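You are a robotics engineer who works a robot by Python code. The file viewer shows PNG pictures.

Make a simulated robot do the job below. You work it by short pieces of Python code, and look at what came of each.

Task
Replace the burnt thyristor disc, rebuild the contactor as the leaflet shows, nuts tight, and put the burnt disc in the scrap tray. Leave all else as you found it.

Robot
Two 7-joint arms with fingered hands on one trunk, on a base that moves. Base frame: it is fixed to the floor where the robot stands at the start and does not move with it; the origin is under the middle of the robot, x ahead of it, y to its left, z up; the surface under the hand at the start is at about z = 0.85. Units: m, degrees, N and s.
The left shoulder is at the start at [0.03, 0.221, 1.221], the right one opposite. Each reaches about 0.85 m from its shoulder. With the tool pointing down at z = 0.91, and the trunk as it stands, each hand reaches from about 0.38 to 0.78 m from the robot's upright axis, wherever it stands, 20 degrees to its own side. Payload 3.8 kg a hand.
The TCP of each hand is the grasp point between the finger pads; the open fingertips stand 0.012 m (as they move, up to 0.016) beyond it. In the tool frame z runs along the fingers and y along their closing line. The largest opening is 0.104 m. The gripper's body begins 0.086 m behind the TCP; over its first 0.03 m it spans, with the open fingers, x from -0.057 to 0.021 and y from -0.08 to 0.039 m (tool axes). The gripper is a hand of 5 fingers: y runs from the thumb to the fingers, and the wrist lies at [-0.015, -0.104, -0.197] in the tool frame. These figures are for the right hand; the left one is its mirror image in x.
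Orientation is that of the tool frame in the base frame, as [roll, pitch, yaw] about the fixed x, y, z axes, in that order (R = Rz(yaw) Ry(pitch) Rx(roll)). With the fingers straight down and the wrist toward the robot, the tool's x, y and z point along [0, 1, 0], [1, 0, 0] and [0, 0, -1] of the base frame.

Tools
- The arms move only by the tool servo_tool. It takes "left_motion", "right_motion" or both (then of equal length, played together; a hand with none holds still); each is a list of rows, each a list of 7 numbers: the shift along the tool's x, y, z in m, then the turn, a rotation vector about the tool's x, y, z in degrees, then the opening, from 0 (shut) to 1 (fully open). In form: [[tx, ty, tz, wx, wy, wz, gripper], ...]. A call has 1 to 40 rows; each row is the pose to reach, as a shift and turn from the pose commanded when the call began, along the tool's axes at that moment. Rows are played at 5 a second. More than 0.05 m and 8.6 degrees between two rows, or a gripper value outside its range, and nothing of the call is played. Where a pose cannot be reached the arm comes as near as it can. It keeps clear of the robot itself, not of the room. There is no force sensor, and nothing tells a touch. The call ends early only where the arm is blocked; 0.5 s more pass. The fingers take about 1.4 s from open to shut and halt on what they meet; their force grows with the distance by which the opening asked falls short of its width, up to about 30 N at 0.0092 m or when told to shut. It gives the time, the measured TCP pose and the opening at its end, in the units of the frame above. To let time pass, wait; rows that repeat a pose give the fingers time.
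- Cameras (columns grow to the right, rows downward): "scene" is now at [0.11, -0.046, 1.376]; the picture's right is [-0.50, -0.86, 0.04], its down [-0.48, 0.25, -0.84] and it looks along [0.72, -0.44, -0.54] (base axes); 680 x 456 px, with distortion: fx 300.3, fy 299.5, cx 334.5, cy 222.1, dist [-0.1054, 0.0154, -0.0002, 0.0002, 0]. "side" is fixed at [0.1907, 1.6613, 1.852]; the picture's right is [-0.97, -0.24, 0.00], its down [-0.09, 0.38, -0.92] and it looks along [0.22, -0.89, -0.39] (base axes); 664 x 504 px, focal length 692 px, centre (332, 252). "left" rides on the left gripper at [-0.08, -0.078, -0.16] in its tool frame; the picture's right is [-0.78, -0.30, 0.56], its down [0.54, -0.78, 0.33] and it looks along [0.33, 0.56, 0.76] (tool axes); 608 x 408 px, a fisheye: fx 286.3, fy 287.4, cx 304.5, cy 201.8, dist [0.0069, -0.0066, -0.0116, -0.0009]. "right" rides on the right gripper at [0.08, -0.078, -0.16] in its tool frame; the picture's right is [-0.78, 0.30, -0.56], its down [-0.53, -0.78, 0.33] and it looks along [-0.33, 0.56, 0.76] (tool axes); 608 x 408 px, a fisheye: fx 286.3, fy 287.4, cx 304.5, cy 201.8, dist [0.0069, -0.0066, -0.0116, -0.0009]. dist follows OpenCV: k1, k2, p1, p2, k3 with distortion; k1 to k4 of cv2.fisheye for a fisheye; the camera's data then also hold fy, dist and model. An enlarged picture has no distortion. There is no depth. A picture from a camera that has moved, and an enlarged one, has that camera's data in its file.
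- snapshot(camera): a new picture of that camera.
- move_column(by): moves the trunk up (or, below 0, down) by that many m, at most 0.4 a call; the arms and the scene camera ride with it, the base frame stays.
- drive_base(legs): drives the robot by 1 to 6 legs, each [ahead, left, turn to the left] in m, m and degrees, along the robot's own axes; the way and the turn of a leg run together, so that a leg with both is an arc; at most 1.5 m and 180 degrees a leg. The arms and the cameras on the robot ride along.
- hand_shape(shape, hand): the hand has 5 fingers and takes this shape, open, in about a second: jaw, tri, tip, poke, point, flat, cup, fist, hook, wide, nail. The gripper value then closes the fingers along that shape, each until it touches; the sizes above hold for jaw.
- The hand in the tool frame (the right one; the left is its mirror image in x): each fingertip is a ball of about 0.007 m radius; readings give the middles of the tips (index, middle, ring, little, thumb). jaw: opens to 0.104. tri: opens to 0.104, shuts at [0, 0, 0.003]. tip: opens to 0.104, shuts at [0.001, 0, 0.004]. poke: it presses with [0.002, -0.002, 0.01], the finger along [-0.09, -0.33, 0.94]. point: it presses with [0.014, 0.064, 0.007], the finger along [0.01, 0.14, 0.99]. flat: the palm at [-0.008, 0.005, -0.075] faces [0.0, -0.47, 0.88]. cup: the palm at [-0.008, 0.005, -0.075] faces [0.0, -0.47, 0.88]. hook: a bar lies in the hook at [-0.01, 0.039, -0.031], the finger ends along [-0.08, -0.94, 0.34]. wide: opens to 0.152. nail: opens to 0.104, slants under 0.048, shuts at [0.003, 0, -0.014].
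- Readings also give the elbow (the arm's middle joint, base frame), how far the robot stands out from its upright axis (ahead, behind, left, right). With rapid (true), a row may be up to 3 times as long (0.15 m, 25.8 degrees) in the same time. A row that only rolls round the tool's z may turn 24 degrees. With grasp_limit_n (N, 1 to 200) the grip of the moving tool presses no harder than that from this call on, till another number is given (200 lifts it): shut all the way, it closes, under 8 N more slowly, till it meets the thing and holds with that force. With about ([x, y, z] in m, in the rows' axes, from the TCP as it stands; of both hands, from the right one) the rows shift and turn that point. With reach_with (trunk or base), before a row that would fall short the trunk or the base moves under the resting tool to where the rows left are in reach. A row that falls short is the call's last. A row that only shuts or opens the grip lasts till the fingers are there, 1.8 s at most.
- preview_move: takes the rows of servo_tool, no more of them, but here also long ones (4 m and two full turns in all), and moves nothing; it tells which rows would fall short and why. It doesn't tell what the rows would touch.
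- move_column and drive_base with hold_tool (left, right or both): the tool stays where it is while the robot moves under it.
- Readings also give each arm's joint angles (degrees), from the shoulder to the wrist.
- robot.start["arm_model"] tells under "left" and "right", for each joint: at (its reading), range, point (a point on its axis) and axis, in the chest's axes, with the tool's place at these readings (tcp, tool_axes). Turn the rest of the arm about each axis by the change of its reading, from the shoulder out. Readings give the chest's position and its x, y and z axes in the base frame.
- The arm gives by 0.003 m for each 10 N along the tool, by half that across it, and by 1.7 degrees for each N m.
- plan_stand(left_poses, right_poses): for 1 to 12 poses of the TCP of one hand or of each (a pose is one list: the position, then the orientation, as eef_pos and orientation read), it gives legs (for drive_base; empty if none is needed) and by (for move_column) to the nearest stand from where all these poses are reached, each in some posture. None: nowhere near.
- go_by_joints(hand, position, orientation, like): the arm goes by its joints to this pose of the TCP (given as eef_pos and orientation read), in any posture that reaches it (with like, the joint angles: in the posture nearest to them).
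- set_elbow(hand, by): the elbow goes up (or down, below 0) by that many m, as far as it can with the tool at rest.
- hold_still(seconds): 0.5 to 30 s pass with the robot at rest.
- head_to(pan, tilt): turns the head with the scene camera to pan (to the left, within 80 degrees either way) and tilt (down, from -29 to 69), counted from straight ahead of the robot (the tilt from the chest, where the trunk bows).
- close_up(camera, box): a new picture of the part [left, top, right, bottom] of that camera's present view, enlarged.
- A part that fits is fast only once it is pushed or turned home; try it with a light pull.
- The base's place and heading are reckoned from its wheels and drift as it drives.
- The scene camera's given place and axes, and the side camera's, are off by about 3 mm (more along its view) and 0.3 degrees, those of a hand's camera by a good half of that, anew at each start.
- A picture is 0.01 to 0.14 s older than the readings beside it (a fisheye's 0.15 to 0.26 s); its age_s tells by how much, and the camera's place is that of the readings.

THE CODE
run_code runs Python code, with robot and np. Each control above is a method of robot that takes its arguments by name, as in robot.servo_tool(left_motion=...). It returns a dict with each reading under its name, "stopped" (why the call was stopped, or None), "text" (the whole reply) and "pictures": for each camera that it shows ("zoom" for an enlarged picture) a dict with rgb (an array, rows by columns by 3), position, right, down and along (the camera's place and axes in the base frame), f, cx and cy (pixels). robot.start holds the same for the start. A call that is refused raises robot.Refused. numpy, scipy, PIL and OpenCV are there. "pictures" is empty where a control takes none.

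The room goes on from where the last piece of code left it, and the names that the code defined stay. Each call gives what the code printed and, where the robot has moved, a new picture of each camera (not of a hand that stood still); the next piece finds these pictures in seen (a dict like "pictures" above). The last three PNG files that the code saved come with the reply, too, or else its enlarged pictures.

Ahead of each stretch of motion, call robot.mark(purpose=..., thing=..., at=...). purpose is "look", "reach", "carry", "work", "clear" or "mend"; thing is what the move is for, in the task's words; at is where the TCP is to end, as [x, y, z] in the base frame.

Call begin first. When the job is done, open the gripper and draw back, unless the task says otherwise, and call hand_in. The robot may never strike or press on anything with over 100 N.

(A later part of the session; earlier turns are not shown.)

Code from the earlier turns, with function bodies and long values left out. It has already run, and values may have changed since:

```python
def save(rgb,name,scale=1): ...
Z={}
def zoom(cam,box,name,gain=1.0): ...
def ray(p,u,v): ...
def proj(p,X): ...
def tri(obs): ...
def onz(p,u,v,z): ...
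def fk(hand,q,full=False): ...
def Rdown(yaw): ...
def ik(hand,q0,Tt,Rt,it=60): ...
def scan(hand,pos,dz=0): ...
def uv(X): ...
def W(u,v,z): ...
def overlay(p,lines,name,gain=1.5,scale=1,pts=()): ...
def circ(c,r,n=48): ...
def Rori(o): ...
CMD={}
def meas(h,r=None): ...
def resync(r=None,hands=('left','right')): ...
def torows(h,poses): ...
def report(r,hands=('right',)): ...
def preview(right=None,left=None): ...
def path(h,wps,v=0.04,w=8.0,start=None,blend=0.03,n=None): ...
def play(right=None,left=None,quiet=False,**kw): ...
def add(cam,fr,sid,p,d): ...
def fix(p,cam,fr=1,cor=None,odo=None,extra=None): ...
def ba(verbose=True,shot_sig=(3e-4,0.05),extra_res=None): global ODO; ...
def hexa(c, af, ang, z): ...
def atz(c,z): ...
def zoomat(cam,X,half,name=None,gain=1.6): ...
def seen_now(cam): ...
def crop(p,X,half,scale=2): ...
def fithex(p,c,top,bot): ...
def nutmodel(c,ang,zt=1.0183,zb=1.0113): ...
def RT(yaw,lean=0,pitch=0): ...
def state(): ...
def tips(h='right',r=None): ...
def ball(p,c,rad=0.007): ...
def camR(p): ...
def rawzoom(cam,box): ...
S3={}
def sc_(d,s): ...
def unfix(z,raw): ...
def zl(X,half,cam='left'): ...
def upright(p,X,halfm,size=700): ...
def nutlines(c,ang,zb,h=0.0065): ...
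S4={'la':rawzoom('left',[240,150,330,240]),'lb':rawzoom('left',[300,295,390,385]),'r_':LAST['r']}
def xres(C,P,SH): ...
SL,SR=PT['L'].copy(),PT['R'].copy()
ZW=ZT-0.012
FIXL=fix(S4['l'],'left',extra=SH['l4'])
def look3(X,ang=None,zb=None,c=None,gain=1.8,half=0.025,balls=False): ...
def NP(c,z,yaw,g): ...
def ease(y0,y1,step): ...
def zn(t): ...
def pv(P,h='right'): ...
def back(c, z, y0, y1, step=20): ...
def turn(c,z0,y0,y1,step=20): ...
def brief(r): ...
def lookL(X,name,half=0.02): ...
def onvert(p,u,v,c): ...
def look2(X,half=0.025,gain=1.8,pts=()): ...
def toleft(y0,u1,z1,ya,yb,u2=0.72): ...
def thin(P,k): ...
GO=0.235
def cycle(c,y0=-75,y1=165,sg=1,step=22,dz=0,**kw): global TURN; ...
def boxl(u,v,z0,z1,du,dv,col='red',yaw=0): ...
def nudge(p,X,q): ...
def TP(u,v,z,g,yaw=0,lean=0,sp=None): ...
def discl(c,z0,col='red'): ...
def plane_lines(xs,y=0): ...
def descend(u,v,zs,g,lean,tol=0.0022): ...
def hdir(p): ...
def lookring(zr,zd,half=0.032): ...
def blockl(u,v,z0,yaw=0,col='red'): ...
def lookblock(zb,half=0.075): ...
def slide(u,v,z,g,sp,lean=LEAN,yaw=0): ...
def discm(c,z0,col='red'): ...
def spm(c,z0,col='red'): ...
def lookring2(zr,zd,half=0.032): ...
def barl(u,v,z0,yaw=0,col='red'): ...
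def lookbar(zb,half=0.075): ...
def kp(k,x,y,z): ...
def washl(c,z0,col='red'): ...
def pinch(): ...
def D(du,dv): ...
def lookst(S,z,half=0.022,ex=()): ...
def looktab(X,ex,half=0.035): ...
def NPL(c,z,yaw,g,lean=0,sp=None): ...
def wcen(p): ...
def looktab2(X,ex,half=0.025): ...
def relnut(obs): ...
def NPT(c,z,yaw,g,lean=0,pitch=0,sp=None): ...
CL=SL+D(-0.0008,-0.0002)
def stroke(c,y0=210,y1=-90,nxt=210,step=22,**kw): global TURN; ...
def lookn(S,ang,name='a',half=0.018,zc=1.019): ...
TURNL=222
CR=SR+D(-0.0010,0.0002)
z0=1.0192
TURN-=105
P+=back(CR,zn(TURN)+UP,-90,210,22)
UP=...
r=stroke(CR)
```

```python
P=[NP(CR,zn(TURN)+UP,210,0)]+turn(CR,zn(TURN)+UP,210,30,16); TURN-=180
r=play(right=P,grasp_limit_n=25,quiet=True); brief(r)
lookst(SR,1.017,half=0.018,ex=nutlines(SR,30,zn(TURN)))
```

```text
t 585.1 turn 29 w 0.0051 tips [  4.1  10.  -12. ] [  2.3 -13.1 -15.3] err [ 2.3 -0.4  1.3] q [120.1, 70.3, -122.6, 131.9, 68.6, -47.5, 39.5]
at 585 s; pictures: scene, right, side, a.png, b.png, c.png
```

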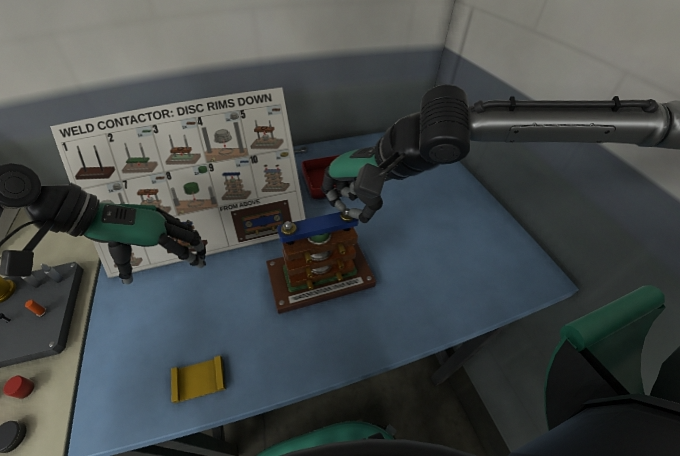

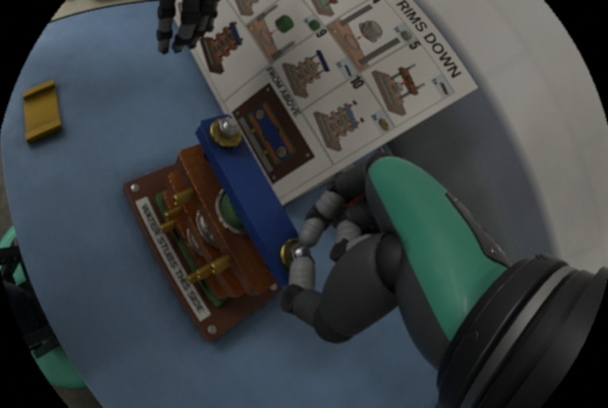

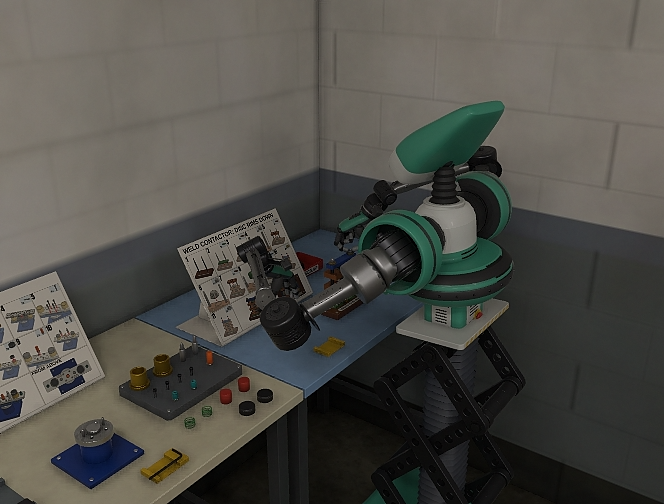

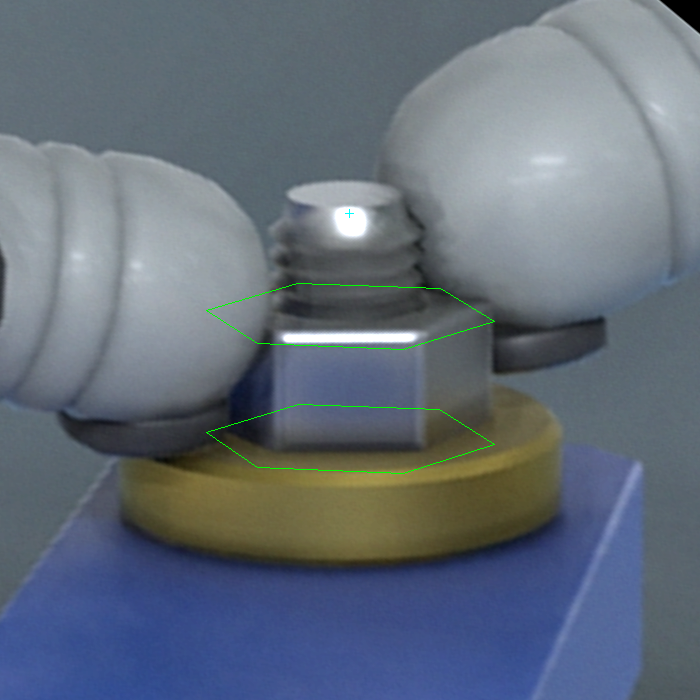

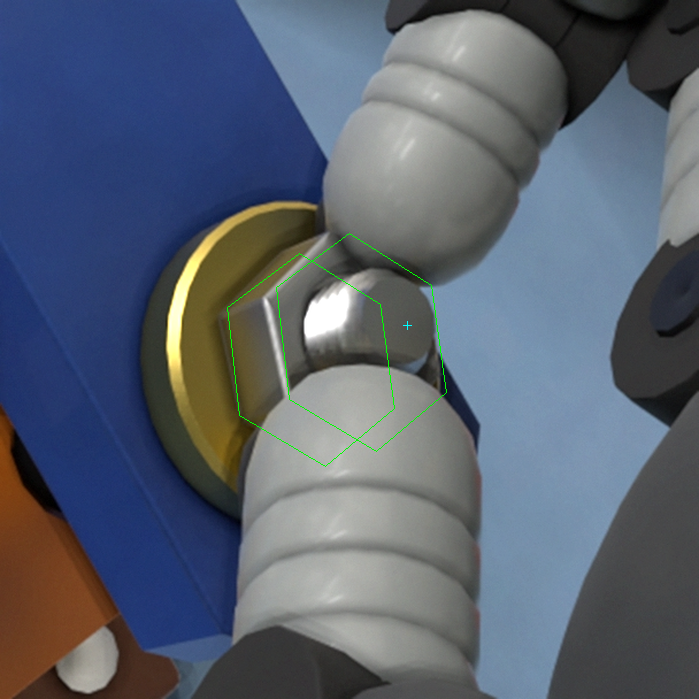

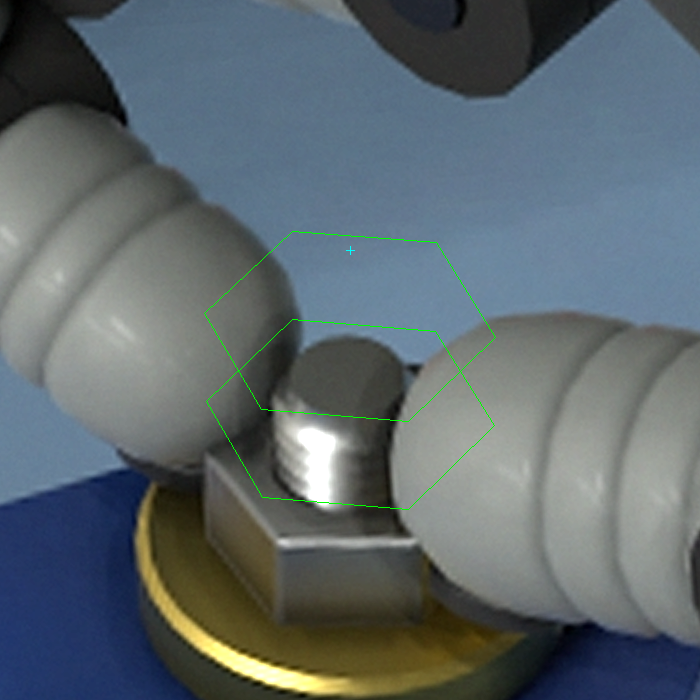

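```python
print({k:(v_['rgb'].shape,uv(v_['position']).round(3).tolist()) for k,v_ in Z.items() if isinstance(v_,dict) and 'rgb' in v_})
for k,v_ in list(globals().items()):
    if isinstance(v_,dict) and k not in('Z','KEEP','REF') and not k.startswith('_'):
        if 'rgb' in v_: print('pic',k,v_['rgb'].shape,uv(v_['position']).round(3))
        elif any(isinstance(x,dict) and 'rgb' in x for x in v_.values()): print('dict',k,{kk:(x['rgb'].shape,uv(x['position']).round(3).tolist()) for kk,x in v_.items() if isinstance(x,dict) and 'rgb' in x})
import os,glob,time
print(sorted([(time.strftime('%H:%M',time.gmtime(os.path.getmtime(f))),f) for f in glob.glob('*.png')]))
```

```text
{'a': ((700, 700, 3), [0.618, 0.339, 1.114]), 'b': ((608, 608, 3), [0.573, -0.01, 1.167]), 'c': ((700, 700, 3), [0.372, 0.093, 1.352]), 'd': ((608, 608, 3), [0.492, 0.083, 1.26]), 'e': ((504, 664, 3), [-0.476, 1.603, 1.852]), 'f': ((608, 608, 3), [0.431, -0.221, 1.329])}
dict seen {'scene': ((456, 680, 3), [0.367, 0.095, 1.362]), 'right': ((408, 608, 3), [0.572, -0.01, 1.167]), 'left': ((408, 608, 3), [0.617, 0.341, 1.114]), 'side': ((504, 664, 3), [-0.476, 1.603, 1.852])}
pic v (504, 664, 3) [-0.476  1.603  1.852]
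dict S0 {'a': ((455, 680, 3), [0.119, 0.001, 1.376]), 'b': ((504, 664, 3), [-0.476, 1.603, 1.852]), 'c': ((608, 608, 3), [0.431, -0.221, 1.329]), 'd': ((608, 608, 3), [0.492, 0.083, 1.26]), 'e': ((504, 664, 3), [-0.476, 1.603, 1.852]), 'f': ((608, 608, 3), [0.431, -0.221, 1.329]), 'span': ((608, 608, 3), [0.431, -0.221, 1.329]), 'tray': ((608, 608, 3), [0.431, -0.221, 1.329]), 'ra': ((455, 680, 3), [0.119, 0.001, 1.376]), 'rb': ((608, 608, 3), [0.492, 0.083, 1.26]), 'rc': ((504, 664, 3), [-0.476, 1.603, 1.852]), 'la': ((455, 680, 3), [0.119, 0.001, 1.376]), 'lb': ((504, 664, 3), [-0.476, 1.603, 1.852]), 'lc': ((608, 608, 3), [0.431, -0.221, 1.329])}
pic sc (456, 680, 3) [0.119 0.001 1.376]
pic sd (504, 664, 3) [-0.476  1.603  1.852]
pic lf (408, 608, 3) [0.492 0.083 1.26 ]
pic rt (408, 608, 3) [ 0.431 -0.221  1.329]
pic L1 (408, 608, 3) [0.325 0.208 1.238]
pic R1 (408, 608, 3) [ 0.4   -0.077  1.302]
pic SC1 (456, 680, 3) [0.12  0.001 1.376]
pic SD1 (504, 664, 3) [-0.476  1.603  1.852]
dict S1 {'scene': ((456, 680, 3), [0.12, 0.001, 1.376]), 'right': ((408, 608, 3), [0.4, -0.077, 1.302]), 'left': ((408, 608, 3), [0.325, 0.208, 1.238]), 'side': ((504, 664, 3), [-0.476, 1.603, 1.852])}
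dict S2 {'scene': ((456, 680, 3), [0.37, 0.095, 1.354]), 'right': ((408, 608, 3), [0.598, -0.109, 1.301]), 'left': ((408, 608, 3), [0.643, 0.183, 1.236]), 'side': ((504, 664, 3), [-0.476, 1.603, 1.852]), 'zs': ((455, 680, 3), [0.37, 0.095, 1.354]), 'zl': ((608, 608, 3), [0.643, 0.183, 1.236]), 'zr': ((608, 608, 3), [0.598, -0.109, 1.301])}
pic zR (455, 680, 3) [0.369 0.094 1.352]
pic zL (455, 680, 3) [0.369 0.094 1.352]
pic cR (780, 780, 3) [0.369 0.094 1.352]
pic cL (780, 780, 3) [0.369 0.094 1.352]
pic cS (600, 600, 3) [-0.454  1.613  1.853]
pic z (700, 700, 3) [0.618 0.339 1.114]
pic pic (408, 608, 3) [0.617 0.341 1.114]
dict S3 {'r': ((608, 608, 3), [0.647, 0.072, 1.212]), 'l': ((608, 608, 3), [0.617, 0.341, 1.114]), 's': ((455, 680, 3), [0.371, 0.095, 1.354])}
pic za (600, 600, 3) [0.618 0.339 1.114]
pic zb (608, 608, 3) [ 0.713 -0.078  1.018]
pic FIXL (608, 608, 3) [0.618 0.339 1.114]
pic FIXS (455, 680, 3) [0.372 0.093 1.352]
dict S4 {'la': ((608, 608, 3), [0.616, 0.341, 1.115]), 'lb': ((608, 608, 3), [0.616, 0.341, 1.115]), 'rt': ((608, 608, 3), [0.647, 0.071, 1.183]), 'r': ((608, 608, 3), [0.647, 0.071, 1.183]), 'l': ((608, 608, 3), [0.616, 0.341, 1.115])}
pic zs2 (455, 680, 3) [0.37  0.095 1.355]
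pic f2 (455, 680, 3) [0.369 0.094 1.352]
pic fl (608, 608, 3) [0.618 0.339 1.114]
pic fs (455, 680, 3) [0.372 0.093 1.352]
pic z1 (700, 700, 3) [0.372 0.093 1.352]
pic zc (600, 600, 3) [0.372 0.093 1.352]
pic z2 (800, 800, 3) [0.618 0.339 1.114]
pic z1n (700, 700, 3) [0.372 0.093 1.352]
pic z2n (800, 800, 3) [0.618 0.339 1.114]
pic zz (700, 700, 3) [0.618 0.339 1.114]
dict BARUP {'a': ((600, 600, 3), [0.618, 0.339, 1.114]), 'b': ((608, 608, 3), [0.597, 0.092, 1.204]), 'c': ((600, 600, 3), [0.372, 0.093, 1.352]), 'd': ((608, 608, 3), [0.492, 0.083, 1.26]), 'e': ((504, 664, 3), [-0.476, 1.603, 1.852]), 'f': ((608, 608, 3), [0.431, -0.221, 1.329])}
pic zB (608, 608, 3) [ 0.713 -0.078  1.018]
pic zC (900, 900, 3) [0.372 0.093 1.352]
pic pR (408, 608, 3) [ 0.498 -0.268  1.045]
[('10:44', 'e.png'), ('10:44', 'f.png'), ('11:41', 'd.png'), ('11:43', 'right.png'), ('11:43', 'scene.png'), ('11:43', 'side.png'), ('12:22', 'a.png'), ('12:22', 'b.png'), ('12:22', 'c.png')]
at 585 s; pictures: none, as the robot has not moved
```

```python
def sidepair(pics,S,name,half=0.018,zc=1.017):
    ims=[]
    for p in pics:
        zz=upright(p,atz(S,zc),half,600); ims.append(np.clip(zz['rgb']*1.8,0,255))
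    save(np.hstack(ims),name)
now=zl(atz(SR,1.017),27)
sidepair([S3['l'],FIXL,now],SR,'a.png')
sidepair([S4['la'],S4['lb'],S4['l']],SR,'b.png')
save(np.clip(np.hstack([S3['l']['rgb'],FIXL['rgb'],S4['l']['rgb']])*1.8,0,255),'c.png')
```

```text
at 585 s; pictures: a.png, b.png, c.png
```

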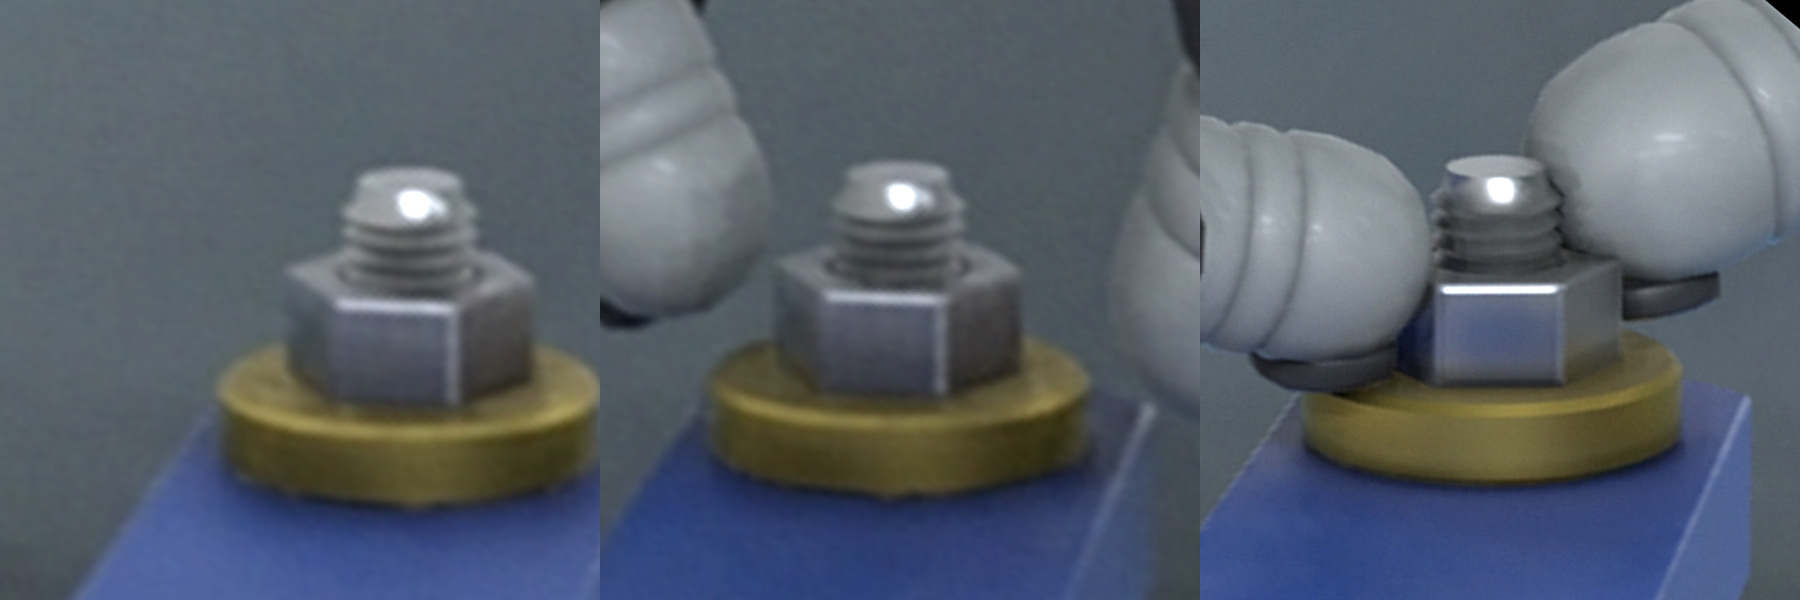

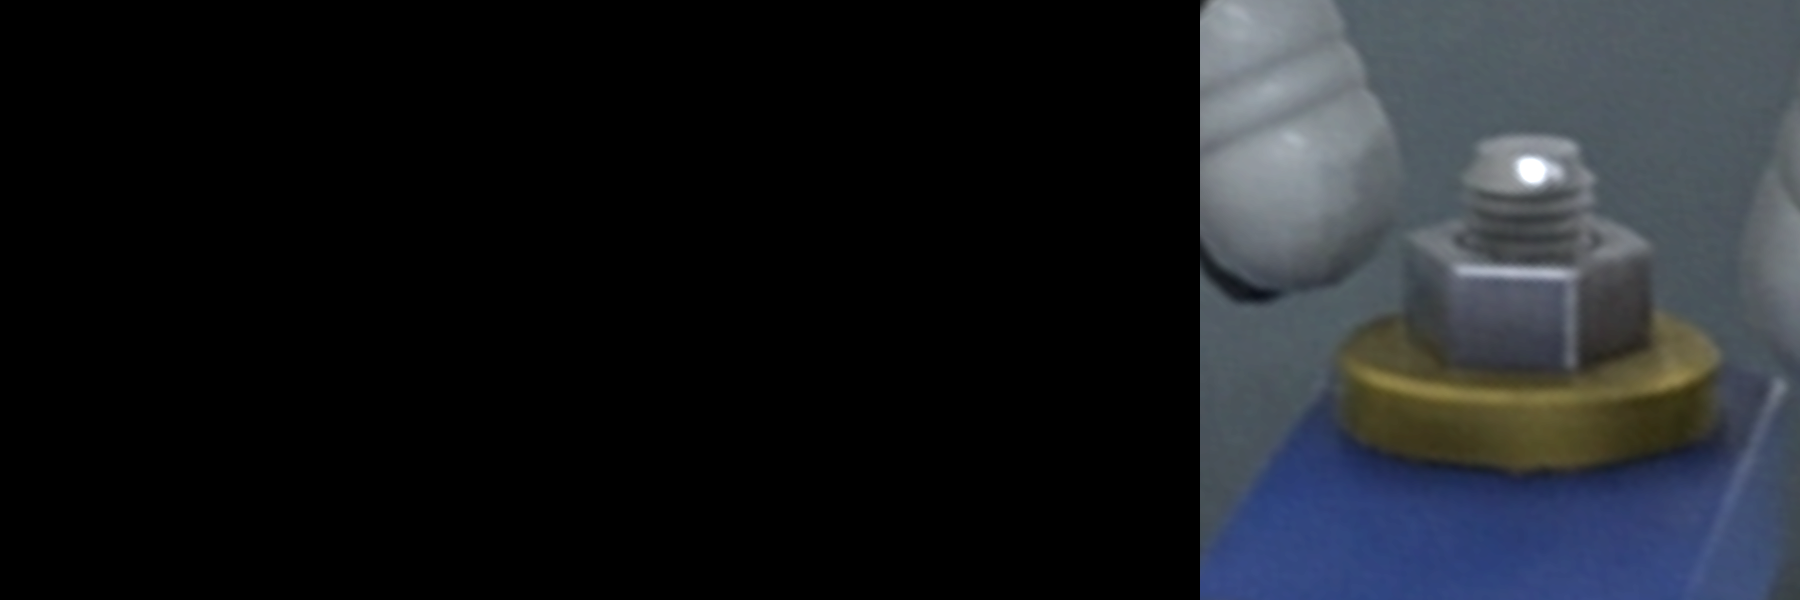

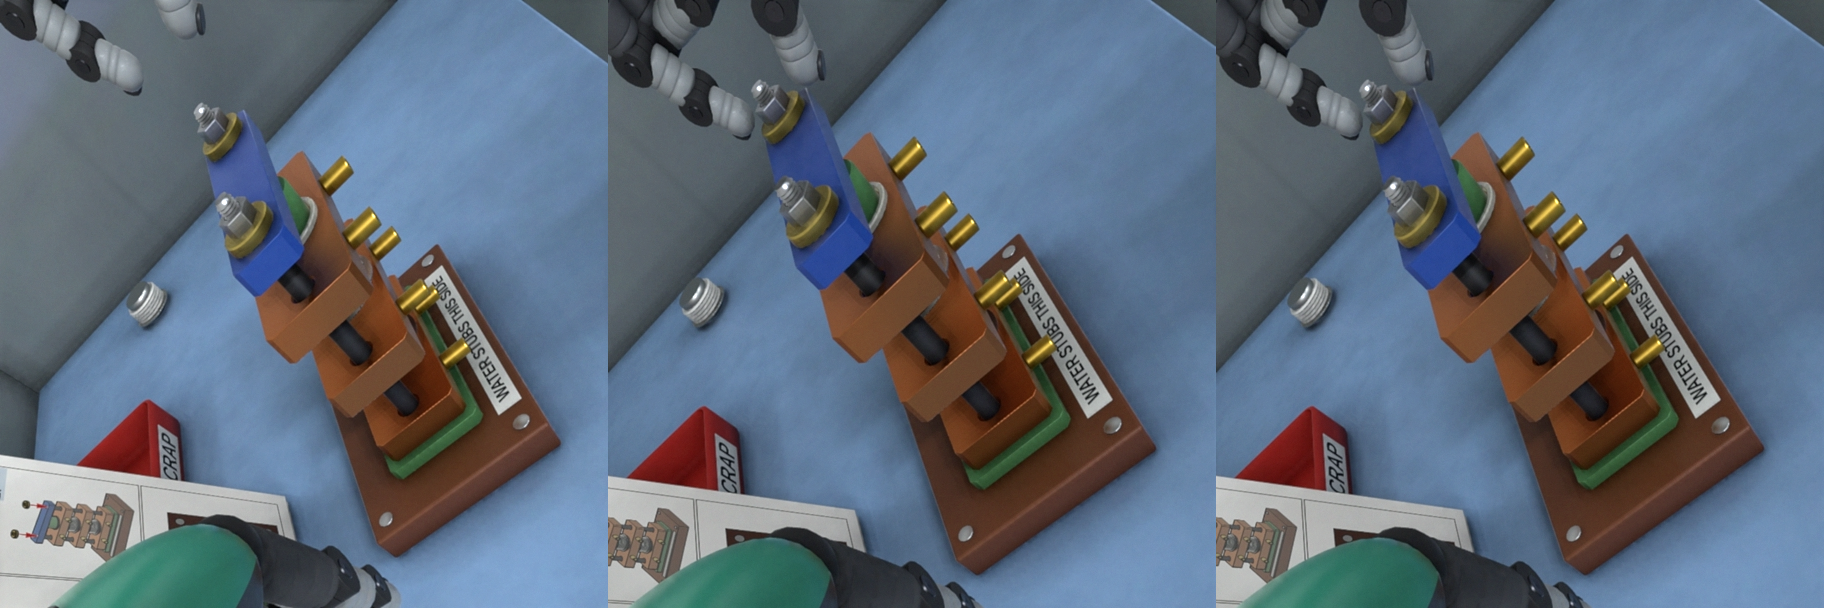

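```python
TURNR=38
zR=CMD['right'][0][2]+0.007
robot.mark(purpose='reach',thing='left nut',at=[float(x) for x in NP(CL,zn(TURNL)+0.001,163,0)[0]])
P=[NP(CR,zR,30,GO),NP(CR,zR+0.003,30,GO)]
TURN=TURNL; UP=0.0009
wps=[NP(CR,1.034,45,GO)+(0.012,),NP(CR+D(0.002,0.048),1.042,100,GO),NP(CL,1.034,148,GO),NP(CL,zn(TURN)+UP,163,GO)+(0.01,)]
P+=path('right',wps,start=P[-1],w=8.3); P+=[P[-1]]
print(len(P),pv(P))
r=play(right=P,quiet=True); brief(r)
lookn(SL,43,'a',zc=1.017)
lookn(SR,39,'c',zc=1.017)
zz=zoomat('right',atz(SL,1.017),32); overlay(zz,nutlines(SL,43,zn(TURN)),'b.png',1.8,pts=[SL])
```

```text
21 every row is in reach
t 590.3 turn 222 w 0.0249 tips [  1.6  18.3 -14. ] [  3.3 -20.1 -15.1] err [ 0.9  0.4 -0.7] q [100.3, 25.4, -103.0, 80.6, 132.6, -94.1, -110.7]
at 590 s; pictures: scene, right, side, a.png, c.png, b.png
```

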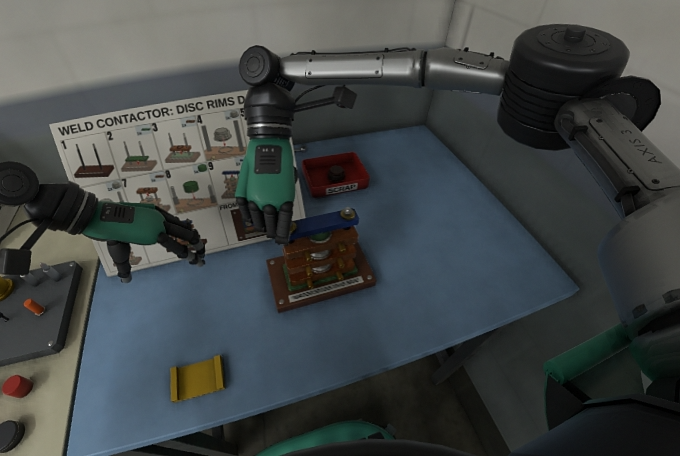

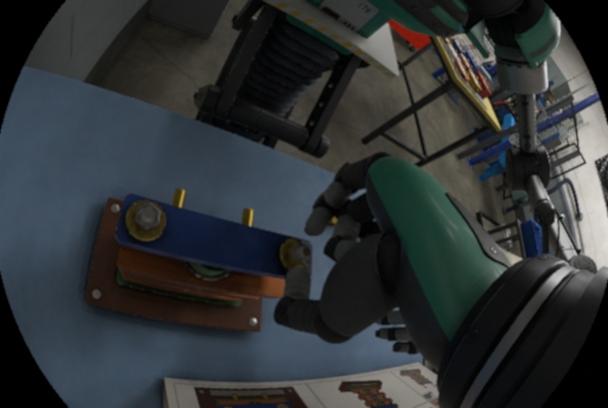

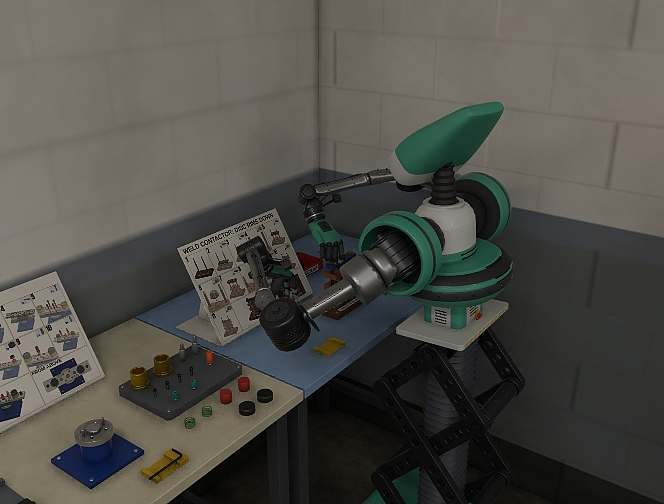

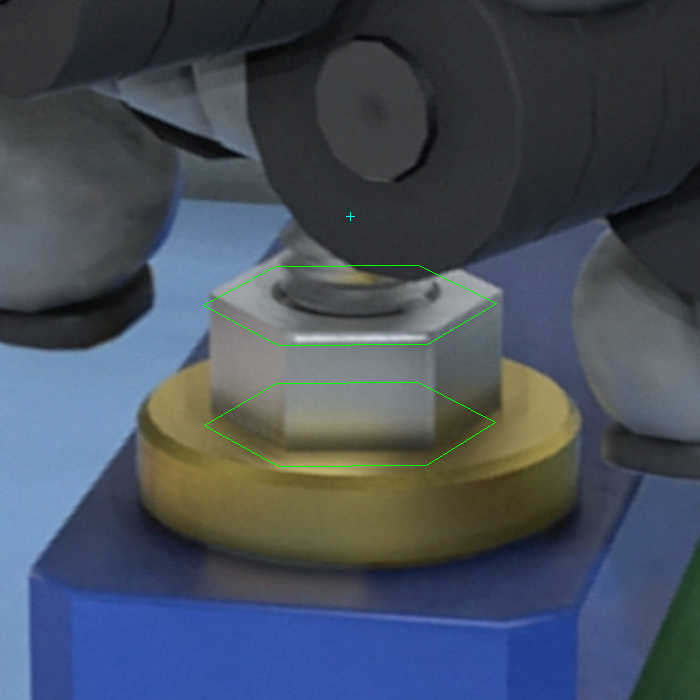

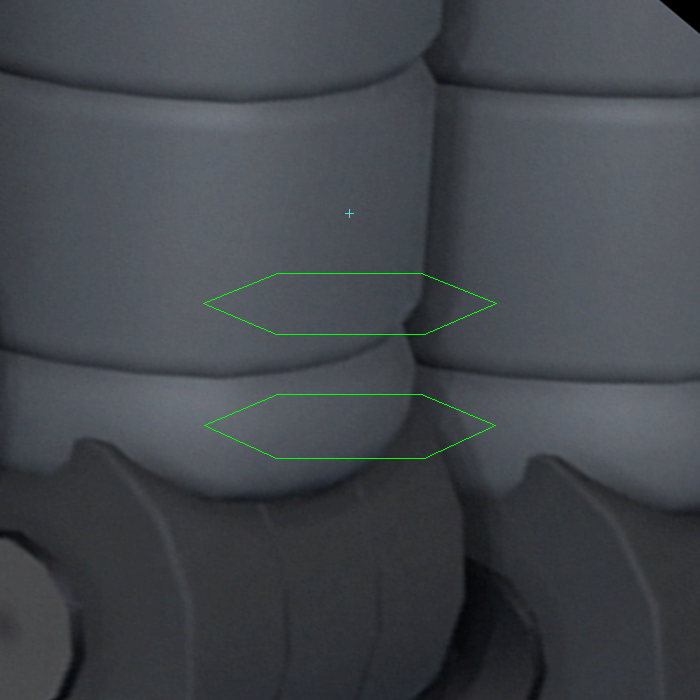

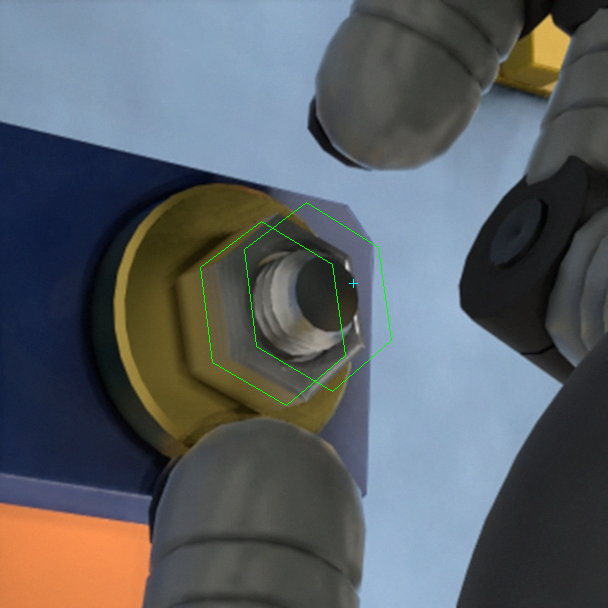

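```python
robot.mark(purpose='work',thing='left nut',at=[float(x) for x in NP(CL,ZW+UP,-17,0)[0]])
UP=0.0007
P=[NP(CL,zn(TURN)+UP,163,GO),NP(CL,zn(TURN)+UP,163,0)]+turn(CL,zn(TURN)+UP,163,-17,16)+[NP(CL,zn(TURN-180)+UP,-17,0)]; TURN-=180
r=play(right=P,grasp_limit_n=25,quiet=True); brief(r)
lookst(SL,1.017,half=0.018,ex=nutlines(SL,-17,zn(TURN)))
now=zl(atz(SL,1.017),27); sidepair([FIXL,now],SL,'c.png')
```

```text
t 594.4 turn 42 w 0.0055 tips [  2.6   9.3 -13.3] [  1.6 -13.2 -15.3] err [ 1.6 -0.3  1.4] q [119.5, 32.4, -117.2, 127.6, 63.9, -80.1, 115.2]
at 594 s; pictures: scene, right, side, a.png, b.png, c.png
```

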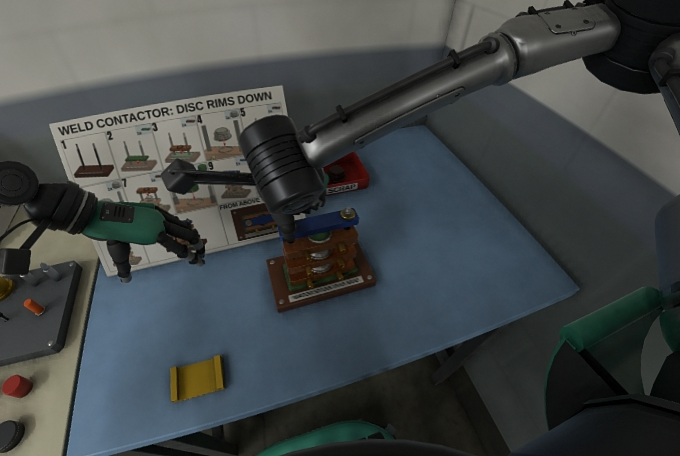

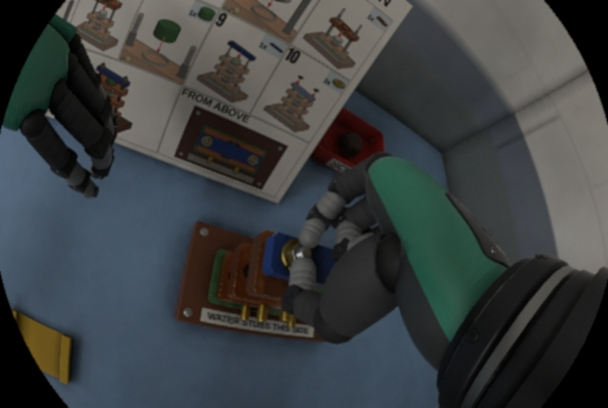

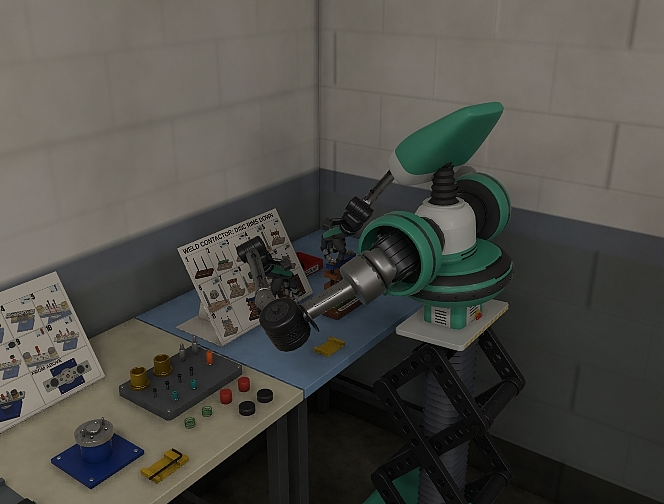

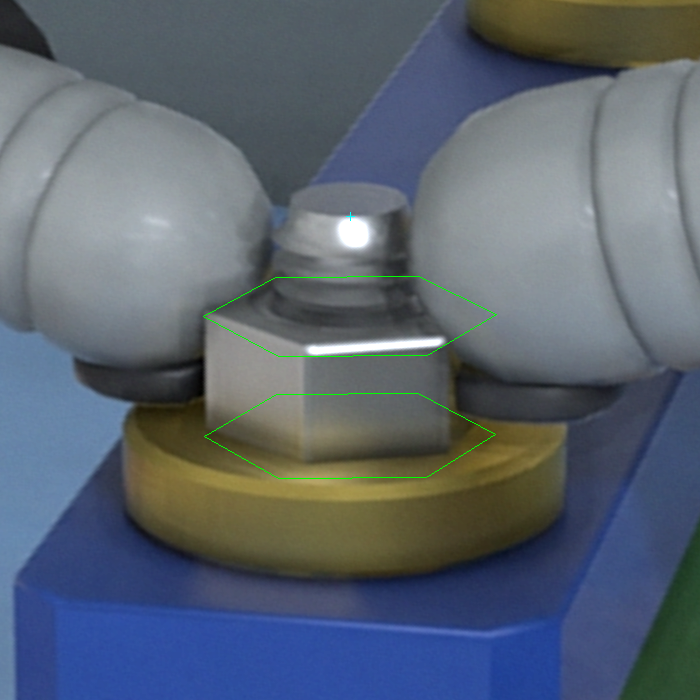

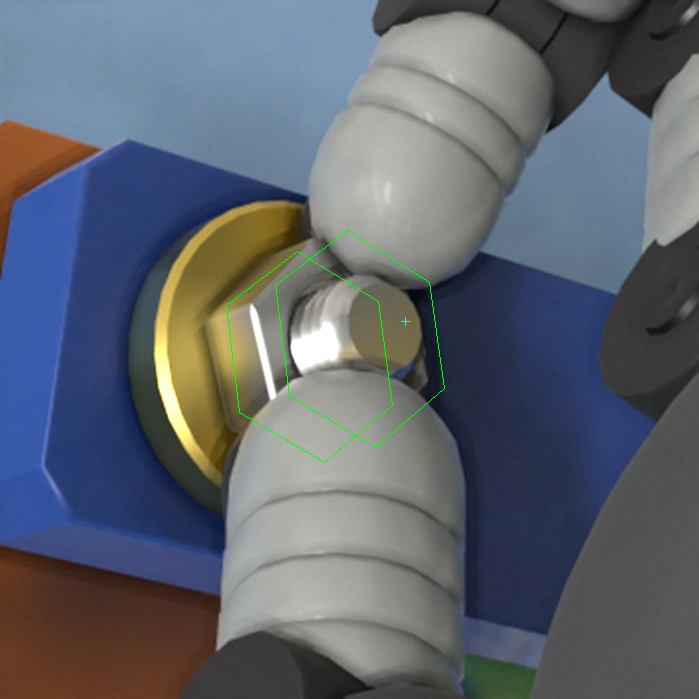

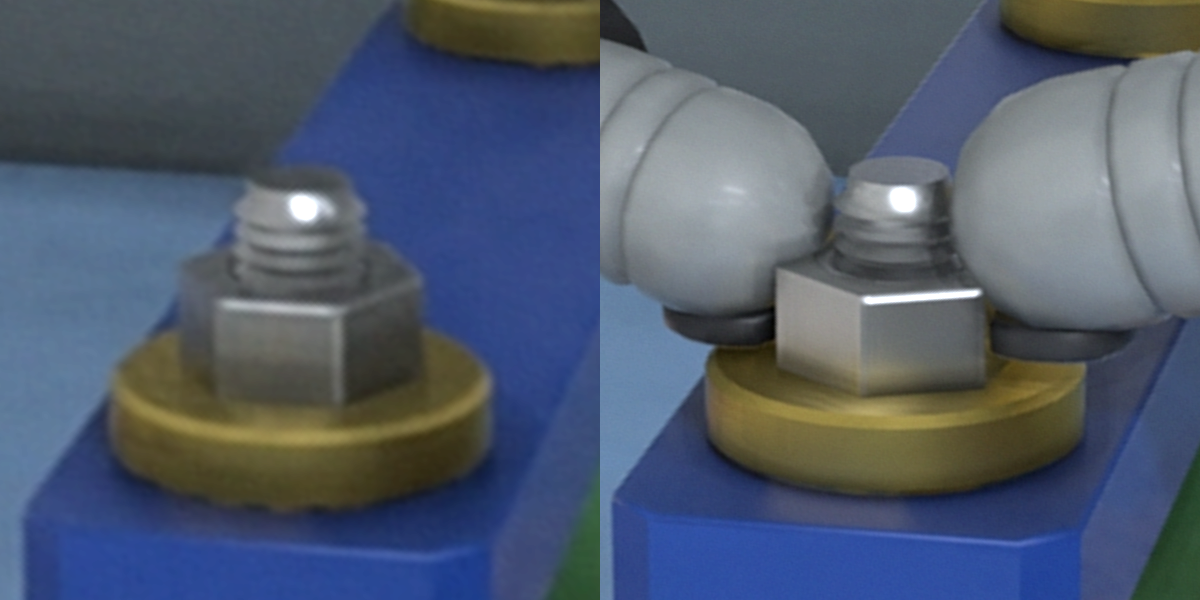

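```python
P=[NP(CL,zn(TURN)+UP,-17,0)]+turn(CL,zn(TURN)+UP,-17,-90,10); P+=[P[-1]]; TURN-=73
r=play(right=P,grasp_limit_n=30,quiet=True); brief(r)
zz=zoomat('right',atz(SL,1.017),32); overlay(zz,nutlines(SL,-90,zn(TURN)),'b.png',1.8,pts=[SL],scale=1.3)
X=atz(SL,1.017); zz=upright(zl(X,18,'scene'),X,0.018,700); overlay(zz,nutlines(SL,-90,zn(TURN)),'c.png',1.8)
lookn(SL,-90,'a',zc=1.017)
```

```text
t 596.7 turn -31 w 0.0055 tips [  4.4   9.8 -11.9] [  1.2 -13.  -15. ] err [ 2.  -0.4  1.6] q [115.6, 11.5, -116.4, 98.5, 102.0, -102.7, 168.4]
at 597 s; pictures: scene, right, side, b.png, c.png, a.png
```

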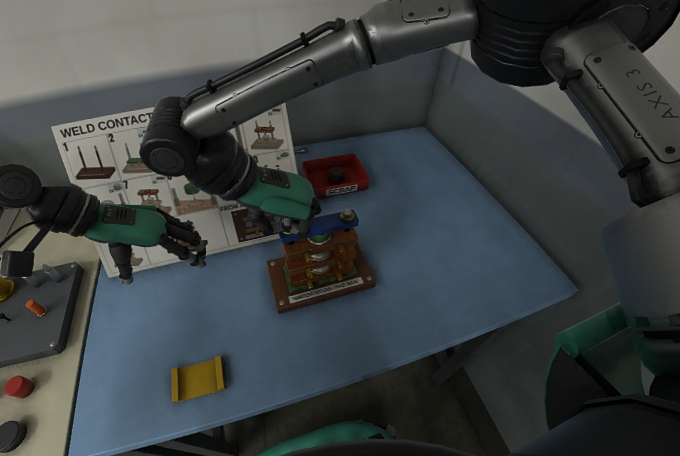

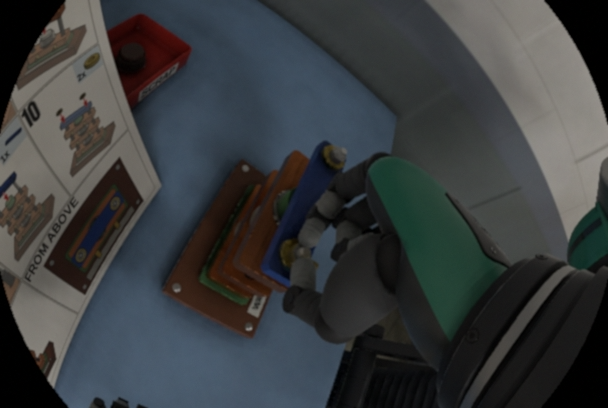

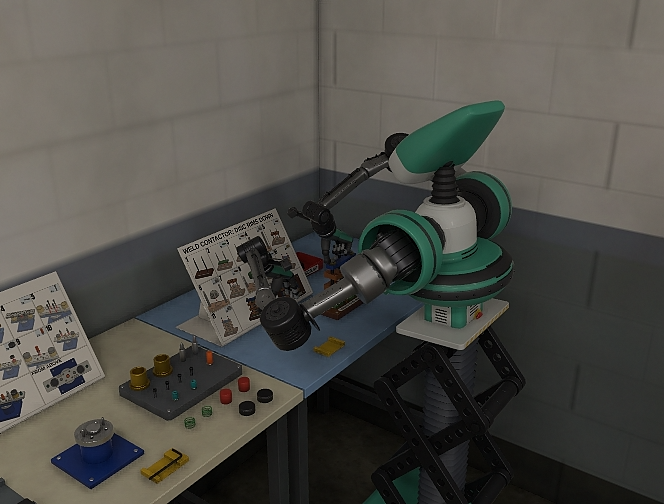

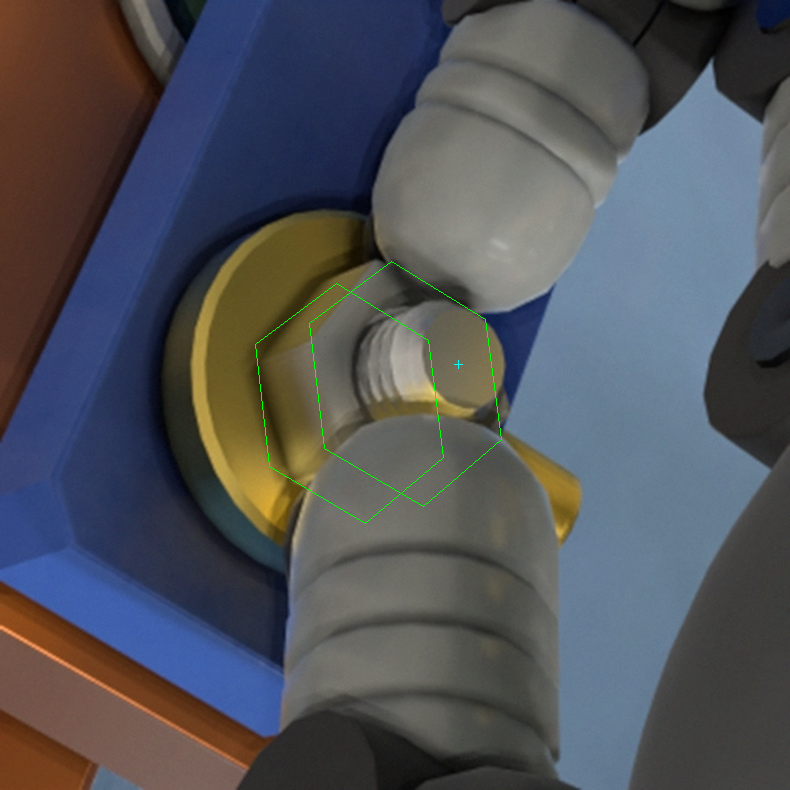

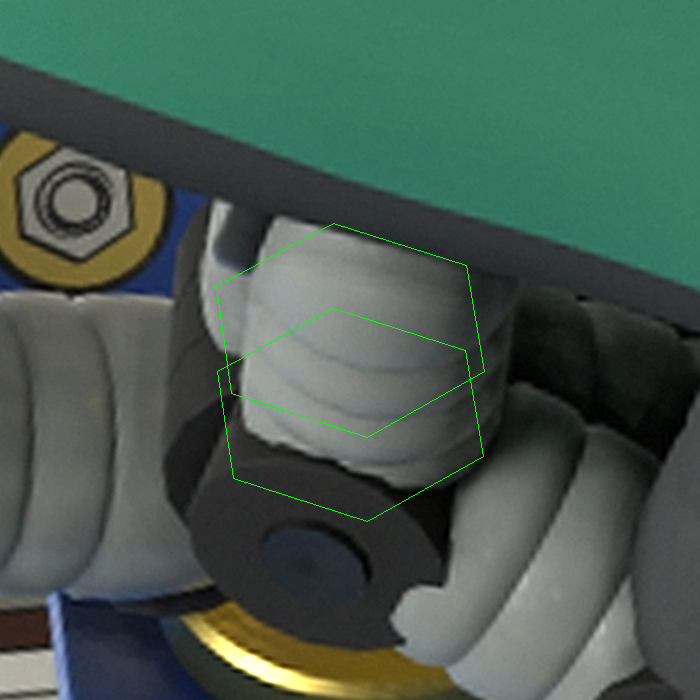

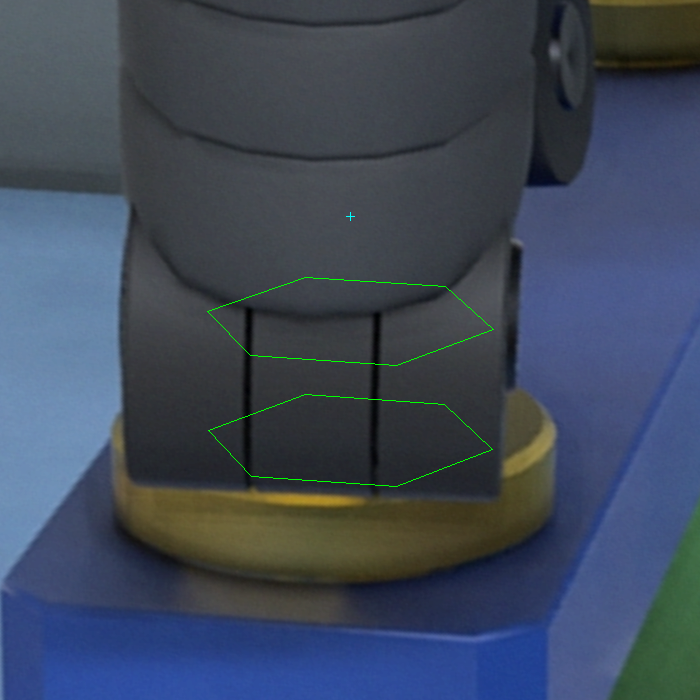

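```python
zL=zn(-10)+UP
P=[NP(CL,zL,-90,GO)]+[NP(CL,zL,y,GO) for y in ease(-90,41,22)]; P+=[P[-1]]
r=play(right=P,quiet=True); brief(r)
lookn(SL,41,'a',zc=1.017)
now=zl(atz(SL,1.017),27); sidepair([FIXL,now],SL,'c.png')
now=zl(atz(SR,1.017),27); sidepair([FIXL,now],SR,'b.png')
```

```text
t 599.6 turn -31 w 0.0246 tips [  1.7  20.2 -13.7] [  2.4 -20.2 -14.7] err [ 0.4 -0.  -0.7] q [122.2, 48.9, -125.0, 127.1, 69.6, -39.4, 46.9]
at 600 s; pictures: scene, right, side, a.png, c.png, b.png
```

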